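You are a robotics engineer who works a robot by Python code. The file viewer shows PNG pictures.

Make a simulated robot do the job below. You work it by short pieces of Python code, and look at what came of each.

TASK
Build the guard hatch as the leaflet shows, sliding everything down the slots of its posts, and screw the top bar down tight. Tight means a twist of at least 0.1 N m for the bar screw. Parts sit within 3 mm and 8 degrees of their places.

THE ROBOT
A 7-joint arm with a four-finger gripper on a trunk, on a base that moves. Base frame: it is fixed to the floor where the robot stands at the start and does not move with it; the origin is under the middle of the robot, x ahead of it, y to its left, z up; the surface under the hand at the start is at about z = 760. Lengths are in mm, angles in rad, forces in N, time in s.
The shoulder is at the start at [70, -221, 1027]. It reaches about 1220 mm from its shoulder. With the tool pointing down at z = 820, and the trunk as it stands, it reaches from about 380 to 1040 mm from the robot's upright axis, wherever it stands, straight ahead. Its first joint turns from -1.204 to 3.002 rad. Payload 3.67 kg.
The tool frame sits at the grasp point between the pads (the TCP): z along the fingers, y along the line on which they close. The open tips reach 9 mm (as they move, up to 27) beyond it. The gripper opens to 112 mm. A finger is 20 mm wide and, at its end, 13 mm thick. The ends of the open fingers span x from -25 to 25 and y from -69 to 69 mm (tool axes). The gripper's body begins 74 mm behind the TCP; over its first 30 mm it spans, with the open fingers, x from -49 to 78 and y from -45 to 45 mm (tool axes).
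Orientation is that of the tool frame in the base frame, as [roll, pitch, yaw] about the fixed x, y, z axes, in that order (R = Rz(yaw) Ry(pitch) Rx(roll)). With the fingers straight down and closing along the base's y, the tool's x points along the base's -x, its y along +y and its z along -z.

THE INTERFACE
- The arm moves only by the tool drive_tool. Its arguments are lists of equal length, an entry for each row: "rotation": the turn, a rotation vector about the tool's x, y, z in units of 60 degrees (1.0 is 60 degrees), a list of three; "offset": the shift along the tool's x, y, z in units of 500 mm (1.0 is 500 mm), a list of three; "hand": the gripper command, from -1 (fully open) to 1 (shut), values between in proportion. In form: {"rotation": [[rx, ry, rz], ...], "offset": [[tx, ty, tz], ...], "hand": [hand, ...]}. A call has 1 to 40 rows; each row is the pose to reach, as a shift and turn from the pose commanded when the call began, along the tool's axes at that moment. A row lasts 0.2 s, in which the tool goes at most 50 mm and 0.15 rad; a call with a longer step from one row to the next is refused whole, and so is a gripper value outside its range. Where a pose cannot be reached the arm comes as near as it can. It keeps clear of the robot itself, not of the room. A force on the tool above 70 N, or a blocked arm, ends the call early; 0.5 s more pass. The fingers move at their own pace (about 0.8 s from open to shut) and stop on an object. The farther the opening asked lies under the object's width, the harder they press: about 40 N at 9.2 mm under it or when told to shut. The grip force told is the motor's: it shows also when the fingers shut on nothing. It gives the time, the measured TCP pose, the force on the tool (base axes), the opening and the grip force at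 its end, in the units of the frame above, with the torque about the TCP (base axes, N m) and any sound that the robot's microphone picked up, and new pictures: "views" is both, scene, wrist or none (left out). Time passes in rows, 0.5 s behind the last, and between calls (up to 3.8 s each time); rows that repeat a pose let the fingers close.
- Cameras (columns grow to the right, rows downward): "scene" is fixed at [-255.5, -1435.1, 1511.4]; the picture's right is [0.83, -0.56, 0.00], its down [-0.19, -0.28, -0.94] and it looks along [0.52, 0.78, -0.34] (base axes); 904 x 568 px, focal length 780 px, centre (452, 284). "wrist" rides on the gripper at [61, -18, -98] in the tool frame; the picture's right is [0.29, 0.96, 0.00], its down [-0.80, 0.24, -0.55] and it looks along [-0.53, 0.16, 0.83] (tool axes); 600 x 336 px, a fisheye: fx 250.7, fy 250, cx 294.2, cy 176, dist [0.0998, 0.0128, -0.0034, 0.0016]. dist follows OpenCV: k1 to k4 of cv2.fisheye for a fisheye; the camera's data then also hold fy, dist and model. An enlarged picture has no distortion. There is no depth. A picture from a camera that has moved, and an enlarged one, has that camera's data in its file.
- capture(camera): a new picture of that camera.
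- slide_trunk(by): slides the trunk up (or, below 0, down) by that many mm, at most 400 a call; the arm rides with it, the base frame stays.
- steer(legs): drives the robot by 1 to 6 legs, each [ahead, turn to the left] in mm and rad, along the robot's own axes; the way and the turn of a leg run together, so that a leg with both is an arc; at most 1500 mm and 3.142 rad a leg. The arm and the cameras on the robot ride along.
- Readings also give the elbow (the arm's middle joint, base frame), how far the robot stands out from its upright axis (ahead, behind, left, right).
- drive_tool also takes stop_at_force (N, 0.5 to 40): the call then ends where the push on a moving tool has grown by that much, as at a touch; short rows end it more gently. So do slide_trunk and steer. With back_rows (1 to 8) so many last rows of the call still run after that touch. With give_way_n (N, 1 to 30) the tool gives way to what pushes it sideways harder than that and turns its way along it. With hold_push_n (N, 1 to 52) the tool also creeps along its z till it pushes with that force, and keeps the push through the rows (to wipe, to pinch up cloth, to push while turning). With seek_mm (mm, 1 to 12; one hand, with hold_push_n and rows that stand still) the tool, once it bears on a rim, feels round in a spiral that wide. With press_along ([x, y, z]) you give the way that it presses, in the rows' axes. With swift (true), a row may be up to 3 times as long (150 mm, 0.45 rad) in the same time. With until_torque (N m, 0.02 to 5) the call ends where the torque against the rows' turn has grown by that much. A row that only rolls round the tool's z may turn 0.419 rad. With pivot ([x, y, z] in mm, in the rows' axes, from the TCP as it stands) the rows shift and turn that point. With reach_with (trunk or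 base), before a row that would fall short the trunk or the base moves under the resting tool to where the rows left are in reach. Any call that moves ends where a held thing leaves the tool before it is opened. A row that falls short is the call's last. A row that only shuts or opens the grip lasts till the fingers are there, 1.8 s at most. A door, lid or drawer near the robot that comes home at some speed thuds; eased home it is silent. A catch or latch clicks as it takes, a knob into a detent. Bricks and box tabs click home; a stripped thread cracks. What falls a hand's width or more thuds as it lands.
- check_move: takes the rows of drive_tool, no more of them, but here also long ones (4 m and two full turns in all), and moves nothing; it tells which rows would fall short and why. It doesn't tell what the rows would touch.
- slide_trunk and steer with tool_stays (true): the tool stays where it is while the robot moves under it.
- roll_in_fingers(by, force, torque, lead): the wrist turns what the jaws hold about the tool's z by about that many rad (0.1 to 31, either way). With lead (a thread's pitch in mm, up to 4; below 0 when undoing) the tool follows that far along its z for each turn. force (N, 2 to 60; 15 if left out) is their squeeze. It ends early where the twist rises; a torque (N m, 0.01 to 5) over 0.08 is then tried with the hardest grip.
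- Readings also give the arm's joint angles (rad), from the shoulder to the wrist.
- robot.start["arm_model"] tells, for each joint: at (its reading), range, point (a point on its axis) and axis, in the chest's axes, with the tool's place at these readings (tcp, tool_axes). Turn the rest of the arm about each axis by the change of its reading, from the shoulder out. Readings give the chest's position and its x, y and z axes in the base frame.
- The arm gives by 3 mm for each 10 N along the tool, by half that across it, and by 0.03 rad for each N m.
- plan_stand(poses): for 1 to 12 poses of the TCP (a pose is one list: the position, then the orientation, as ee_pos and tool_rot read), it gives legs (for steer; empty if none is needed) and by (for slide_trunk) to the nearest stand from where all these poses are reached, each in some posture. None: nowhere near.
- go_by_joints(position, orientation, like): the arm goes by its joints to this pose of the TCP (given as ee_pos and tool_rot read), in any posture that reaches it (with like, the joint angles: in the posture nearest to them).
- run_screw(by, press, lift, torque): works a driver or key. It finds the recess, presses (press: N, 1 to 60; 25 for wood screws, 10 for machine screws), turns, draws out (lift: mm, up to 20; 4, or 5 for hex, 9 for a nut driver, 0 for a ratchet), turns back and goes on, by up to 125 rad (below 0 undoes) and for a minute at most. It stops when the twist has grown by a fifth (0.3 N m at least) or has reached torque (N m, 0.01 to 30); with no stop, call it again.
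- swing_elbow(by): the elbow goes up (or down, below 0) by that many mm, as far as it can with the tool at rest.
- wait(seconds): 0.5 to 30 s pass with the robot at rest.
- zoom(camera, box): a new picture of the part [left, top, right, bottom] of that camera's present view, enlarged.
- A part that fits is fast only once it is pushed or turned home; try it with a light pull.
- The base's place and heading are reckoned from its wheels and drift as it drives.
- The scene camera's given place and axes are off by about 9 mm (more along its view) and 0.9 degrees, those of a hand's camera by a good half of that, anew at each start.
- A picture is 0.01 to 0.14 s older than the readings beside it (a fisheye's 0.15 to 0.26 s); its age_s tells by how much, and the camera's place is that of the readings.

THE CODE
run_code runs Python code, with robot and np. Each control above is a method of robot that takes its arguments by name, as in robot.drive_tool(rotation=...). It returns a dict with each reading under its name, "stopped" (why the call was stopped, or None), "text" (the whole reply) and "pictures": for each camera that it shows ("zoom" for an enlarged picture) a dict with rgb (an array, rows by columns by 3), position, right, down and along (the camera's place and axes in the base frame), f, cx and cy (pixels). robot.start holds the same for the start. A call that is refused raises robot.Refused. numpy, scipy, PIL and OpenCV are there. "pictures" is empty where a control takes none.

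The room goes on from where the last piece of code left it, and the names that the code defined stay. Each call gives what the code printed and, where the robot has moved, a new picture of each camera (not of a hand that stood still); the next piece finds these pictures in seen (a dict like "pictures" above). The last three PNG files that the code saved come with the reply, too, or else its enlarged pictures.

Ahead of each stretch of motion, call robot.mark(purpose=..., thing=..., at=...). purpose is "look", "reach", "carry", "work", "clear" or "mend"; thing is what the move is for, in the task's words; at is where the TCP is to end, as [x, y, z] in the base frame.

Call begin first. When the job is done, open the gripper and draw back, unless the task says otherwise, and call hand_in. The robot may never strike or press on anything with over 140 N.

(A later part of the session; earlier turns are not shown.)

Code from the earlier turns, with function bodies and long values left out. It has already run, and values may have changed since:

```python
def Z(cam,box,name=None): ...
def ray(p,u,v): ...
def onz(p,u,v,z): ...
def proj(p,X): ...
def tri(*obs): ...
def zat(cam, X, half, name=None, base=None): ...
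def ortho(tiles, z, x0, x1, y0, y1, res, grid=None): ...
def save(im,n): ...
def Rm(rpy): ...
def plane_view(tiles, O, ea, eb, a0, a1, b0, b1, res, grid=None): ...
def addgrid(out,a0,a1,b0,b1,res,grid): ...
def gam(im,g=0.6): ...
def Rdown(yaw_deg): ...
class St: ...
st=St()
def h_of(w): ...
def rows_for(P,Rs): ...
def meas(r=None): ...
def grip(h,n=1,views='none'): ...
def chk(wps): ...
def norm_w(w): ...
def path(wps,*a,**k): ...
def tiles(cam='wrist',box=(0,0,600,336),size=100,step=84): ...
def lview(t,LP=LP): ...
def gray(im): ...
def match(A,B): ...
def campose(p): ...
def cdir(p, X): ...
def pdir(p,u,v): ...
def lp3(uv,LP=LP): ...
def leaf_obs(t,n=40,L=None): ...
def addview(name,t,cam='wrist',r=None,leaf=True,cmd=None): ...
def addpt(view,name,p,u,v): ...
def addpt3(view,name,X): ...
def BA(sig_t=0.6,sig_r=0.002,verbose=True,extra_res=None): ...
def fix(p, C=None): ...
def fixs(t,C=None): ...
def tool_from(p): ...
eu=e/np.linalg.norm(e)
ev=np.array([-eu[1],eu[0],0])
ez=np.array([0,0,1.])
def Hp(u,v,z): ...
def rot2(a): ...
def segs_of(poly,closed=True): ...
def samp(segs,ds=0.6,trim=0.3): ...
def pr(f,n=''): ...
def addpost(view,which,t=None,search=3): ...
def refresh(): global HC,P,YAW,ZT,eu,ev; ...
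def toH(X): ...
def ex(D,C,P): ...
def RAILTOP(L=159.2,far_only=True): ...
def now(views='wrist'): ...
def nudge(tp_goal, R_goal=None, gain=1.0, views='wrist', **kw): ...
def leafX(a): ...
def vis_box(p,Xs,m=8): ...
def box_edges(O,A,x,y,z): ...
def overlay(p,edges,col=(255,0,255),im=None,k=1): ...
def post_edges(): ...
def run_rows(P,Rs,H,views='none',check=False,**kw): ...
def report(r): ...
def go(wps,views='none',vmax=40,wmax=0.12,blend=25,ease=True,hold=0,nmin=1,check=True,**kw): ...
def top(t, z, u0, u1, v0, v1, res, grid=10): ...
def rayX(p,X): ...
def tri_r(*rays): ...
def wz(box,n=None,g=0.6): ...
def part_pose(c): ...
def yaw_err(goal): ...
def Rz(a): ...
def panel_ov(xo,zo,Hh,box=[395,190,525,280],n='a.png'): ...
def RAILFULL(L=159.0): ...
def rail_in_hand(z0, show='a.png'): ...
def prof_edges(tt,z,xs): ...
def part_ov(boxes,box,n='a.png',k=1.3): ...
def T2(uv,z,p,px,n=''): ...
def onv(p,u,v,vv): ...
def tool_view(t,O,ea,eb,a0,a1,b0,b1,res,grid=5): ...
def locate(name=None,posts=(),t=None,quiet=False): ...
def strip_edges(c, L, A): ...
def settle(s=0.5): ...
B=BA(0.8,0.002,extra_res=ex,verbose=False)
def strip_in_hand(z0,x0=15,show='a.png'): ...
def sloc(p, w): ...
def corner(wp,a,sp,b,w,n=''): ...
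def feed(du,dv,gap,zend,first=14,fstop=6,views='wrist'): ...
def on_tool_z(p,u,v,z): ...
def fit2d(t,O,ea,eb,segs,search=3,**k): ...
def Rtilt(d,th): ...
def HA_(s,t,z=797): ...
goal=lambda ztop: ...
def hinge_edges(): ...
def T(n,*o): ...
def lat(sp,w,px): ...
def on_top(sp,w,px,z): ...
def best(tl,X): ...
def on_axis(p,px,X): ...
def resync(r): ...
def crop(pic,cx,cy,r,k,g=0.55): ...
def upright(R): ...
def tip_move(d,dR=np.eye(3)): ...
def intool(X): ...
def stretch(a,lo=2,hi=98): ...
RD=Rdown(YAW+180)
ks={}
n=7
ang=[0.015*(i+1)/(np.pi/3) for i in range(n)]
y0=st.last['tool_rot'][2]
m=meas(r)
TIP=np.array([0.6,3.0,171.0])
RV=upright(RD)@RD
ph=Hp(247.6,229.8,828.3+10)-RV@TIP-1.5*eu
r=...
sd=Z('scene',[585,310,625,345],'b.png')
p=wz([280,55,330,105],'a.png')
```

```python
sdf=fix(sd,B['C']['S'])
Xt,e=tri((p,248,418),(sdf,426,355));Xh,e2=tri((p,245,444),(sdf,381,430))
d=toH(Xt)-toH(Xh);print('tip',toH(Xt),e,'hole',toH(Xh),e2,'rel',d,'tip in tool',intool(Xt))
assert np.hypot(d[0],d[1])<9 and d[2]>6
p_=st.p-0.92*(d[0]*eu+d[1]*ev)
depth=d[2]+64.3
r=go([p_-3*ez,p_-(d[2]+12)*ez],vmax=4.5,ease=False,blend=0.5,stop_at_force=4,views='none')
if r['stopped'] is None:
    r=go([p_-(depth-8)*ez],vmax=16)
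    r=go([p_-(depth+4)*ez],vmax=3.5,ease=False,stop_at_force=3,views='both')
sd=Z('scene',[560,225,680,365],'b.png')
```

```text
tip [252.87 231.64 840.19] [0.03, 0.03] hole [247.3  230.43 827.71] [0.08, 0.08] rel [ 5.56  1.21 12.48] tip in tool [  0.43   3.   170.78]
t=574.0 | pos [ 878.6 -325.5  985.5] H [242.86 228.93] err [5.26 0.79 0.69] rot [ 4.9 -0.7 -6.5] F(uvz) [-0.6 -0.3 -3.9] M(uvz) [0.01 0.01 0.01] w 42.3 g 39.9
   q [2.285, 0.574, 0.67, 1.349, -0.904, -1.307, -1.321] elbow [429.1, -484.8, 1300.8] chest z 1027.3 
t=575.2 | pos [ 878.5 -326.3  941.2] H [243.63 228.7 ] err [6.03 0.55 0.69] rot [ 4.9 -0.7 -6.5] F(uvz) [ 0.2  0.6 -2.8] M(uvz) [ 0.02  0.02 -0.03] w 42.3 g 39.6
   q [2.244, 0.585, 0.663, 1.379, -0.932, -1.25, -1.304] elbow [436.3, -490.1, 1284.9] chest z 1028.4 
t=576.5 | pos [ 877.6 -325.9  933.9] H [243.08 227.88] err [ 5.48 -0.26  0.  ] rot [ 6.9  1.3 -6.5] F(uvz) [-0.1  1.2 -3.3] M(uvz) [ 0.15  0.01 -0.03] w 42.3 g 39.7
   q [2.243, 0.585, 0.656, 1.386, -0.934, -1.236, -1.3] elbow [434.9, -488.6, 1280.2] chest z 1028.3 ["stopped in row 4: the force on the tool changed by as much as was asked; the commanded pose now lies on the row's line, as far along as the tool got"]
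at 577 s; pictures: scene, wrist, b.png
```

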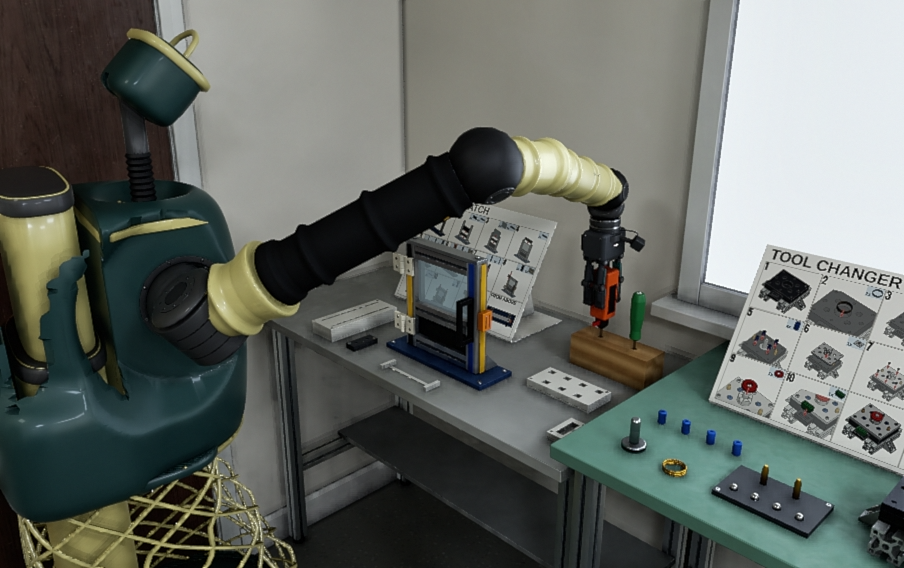

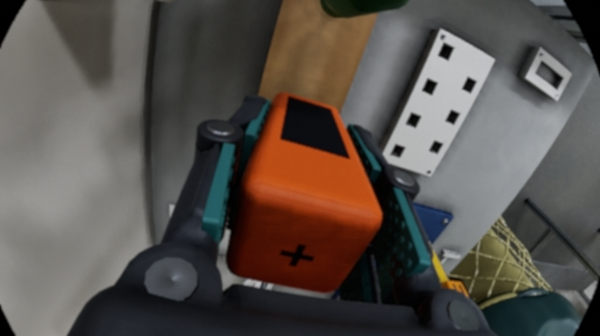

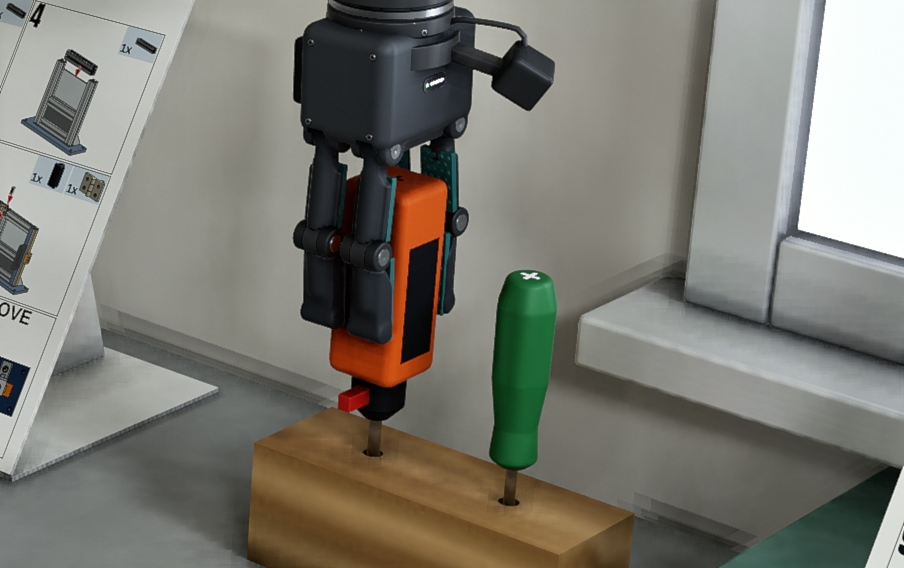

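```python
st.p=st.p+5.5*eu
pe=Hp(250,90,1130)
robot.mark(purpose='clear',thing='electric screwdriver',at=list(pe))
r=grip(h_of(66),2)
r=go([(st.p+105*ez,st.R,h_of(66)),(pe,st.R,-1)],vmax=36,blend=16,hold=2,views='both')
a=Z('scene',[375,222,525,395],'a.png')
b=Z('scene',[560,255,680,395],'b.png')
```

```text
t=577.3 | pos [ 877.2 -324.5  934.9] H [241.63 227.73] err [-1.47 -0.41  1.  ] rot [-0.1 -4.7 -5.6] F(uvz) [ 0.1  0.2 -0.9] M(uvz) [ 0.01 -0.    0.04] w 65.4 g 0.0
   q [2.241, 0.579, 0.656, 1.382, -0.934, -1.243, -1.3] elbow [438.7, -485.6, 1282.8] chest z 1028.4 
t=579.9 | pos [ 741.8 -355.1 1130.3] H [248.11  89.07] err [-1.89 -0.93  0.3 ] rot [ 4.9 -5.7 -6.5] F(uvz) [ 0.  -0.3 -0.3] M(uvz) [-0.04  0.02  0.  ] w 111.5 g 0.3
   q [2.618, 0.723, 0.642, 1.595, -0.892, -1.482, -1.253] elbow [299.0, -550.9, 1365.5] chest z 1028.1
at 580 s; pictures: scene, wrist, a.png, b.png
```

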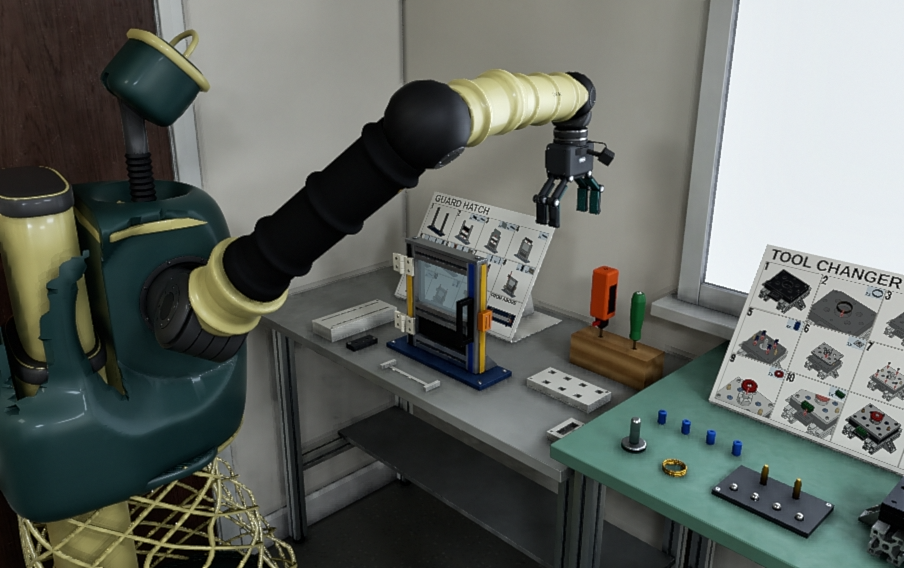

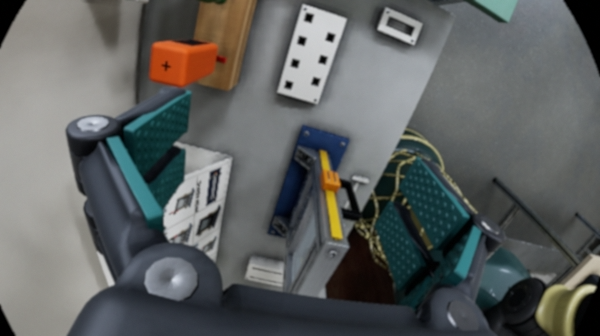

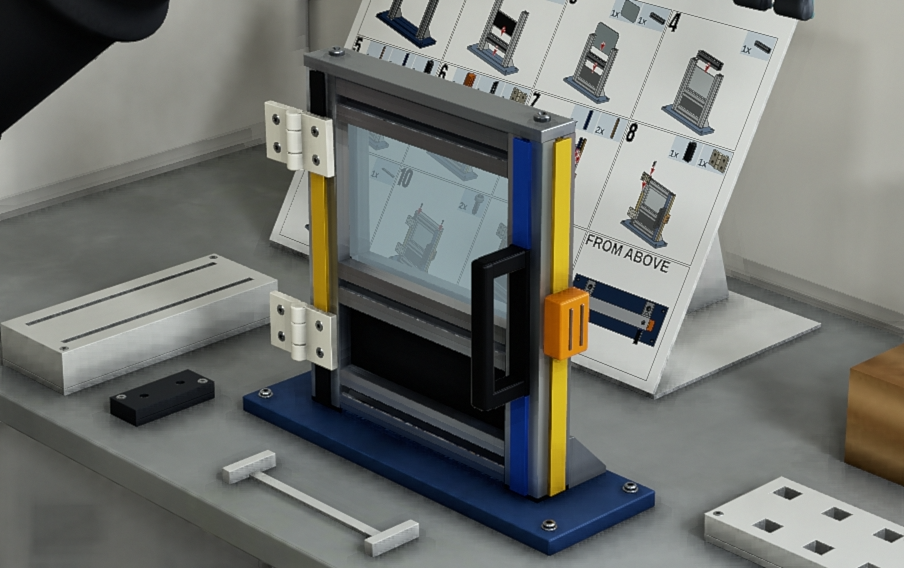

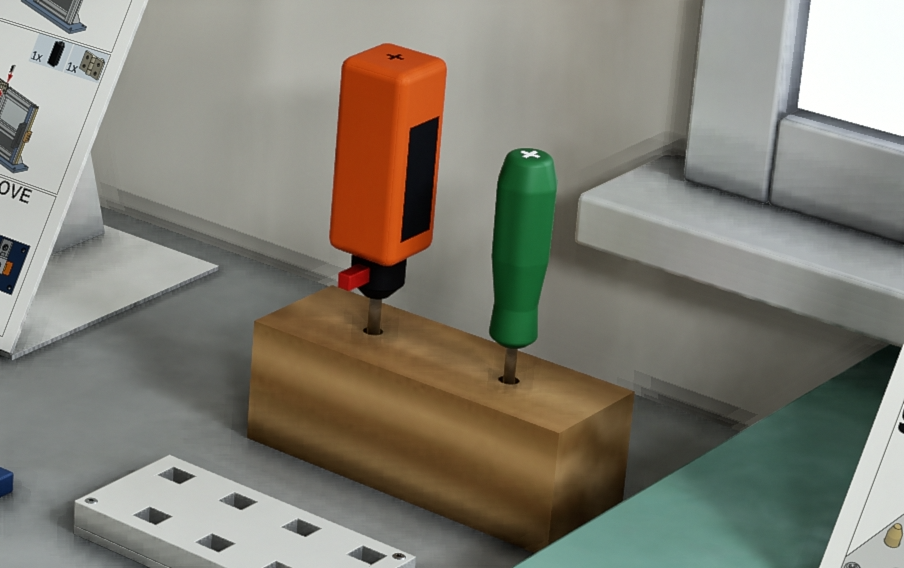

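```python
sL=Z('scene',[395,228,435,256]);sR=Z('scene',[455,245,495,273])
save(np.hstack([sL['rgb'][120:420,240:640],sR['rgb'][160:460,290:690]]),'a.png')
w=Z('wrist',[305,225,360,280],'b.png')
print('bar left front corner',toH(onz(sloc(sL,'PL'),289,229,ZT+8)),'right front corner',toH(onz(sloc(sR,'PR'),488,331,ZT+8)))
c=Z('scene',[385,225,470,350],'c.png')
```

```text
bar left front corner [-109.26  -16.18 1022.87] right front corner [ 109.83  -15.94 1022.87]
at 580 s; pictures: a.png, b.png, c.png
```

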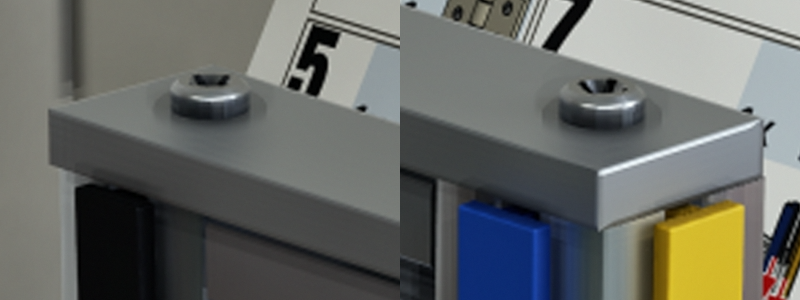

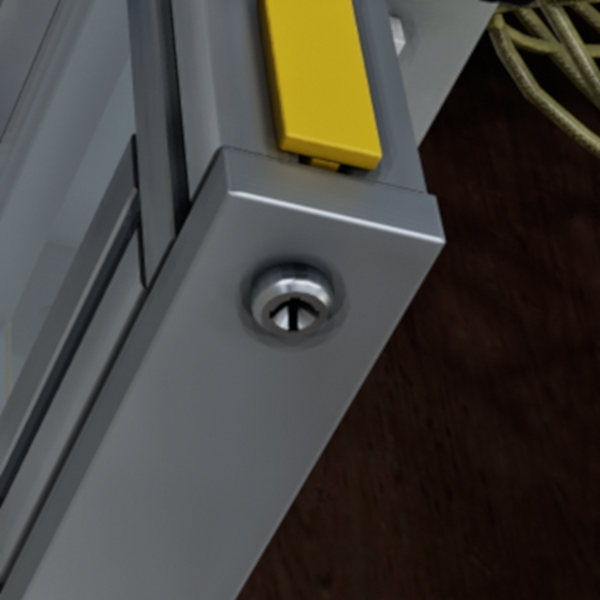

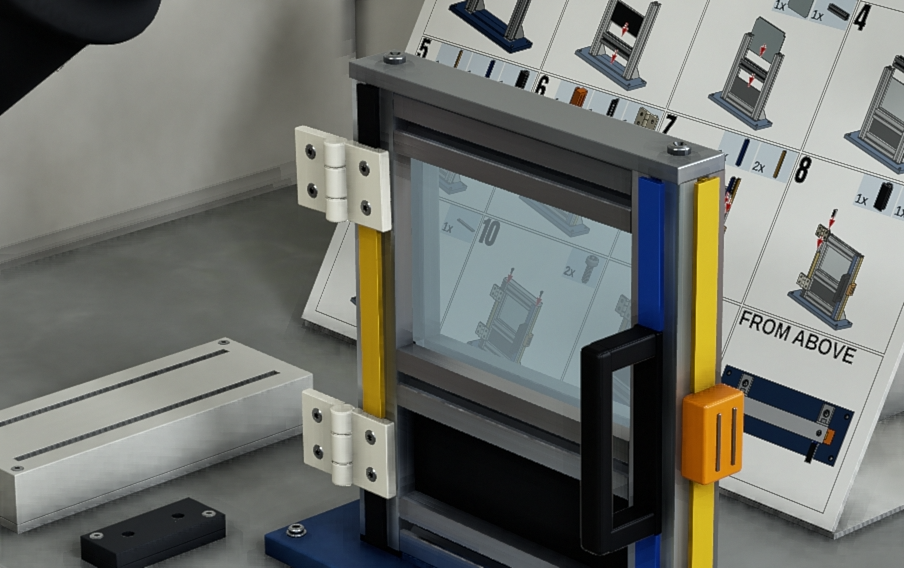

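Request:
hand_in()

```text
Handed in.
```

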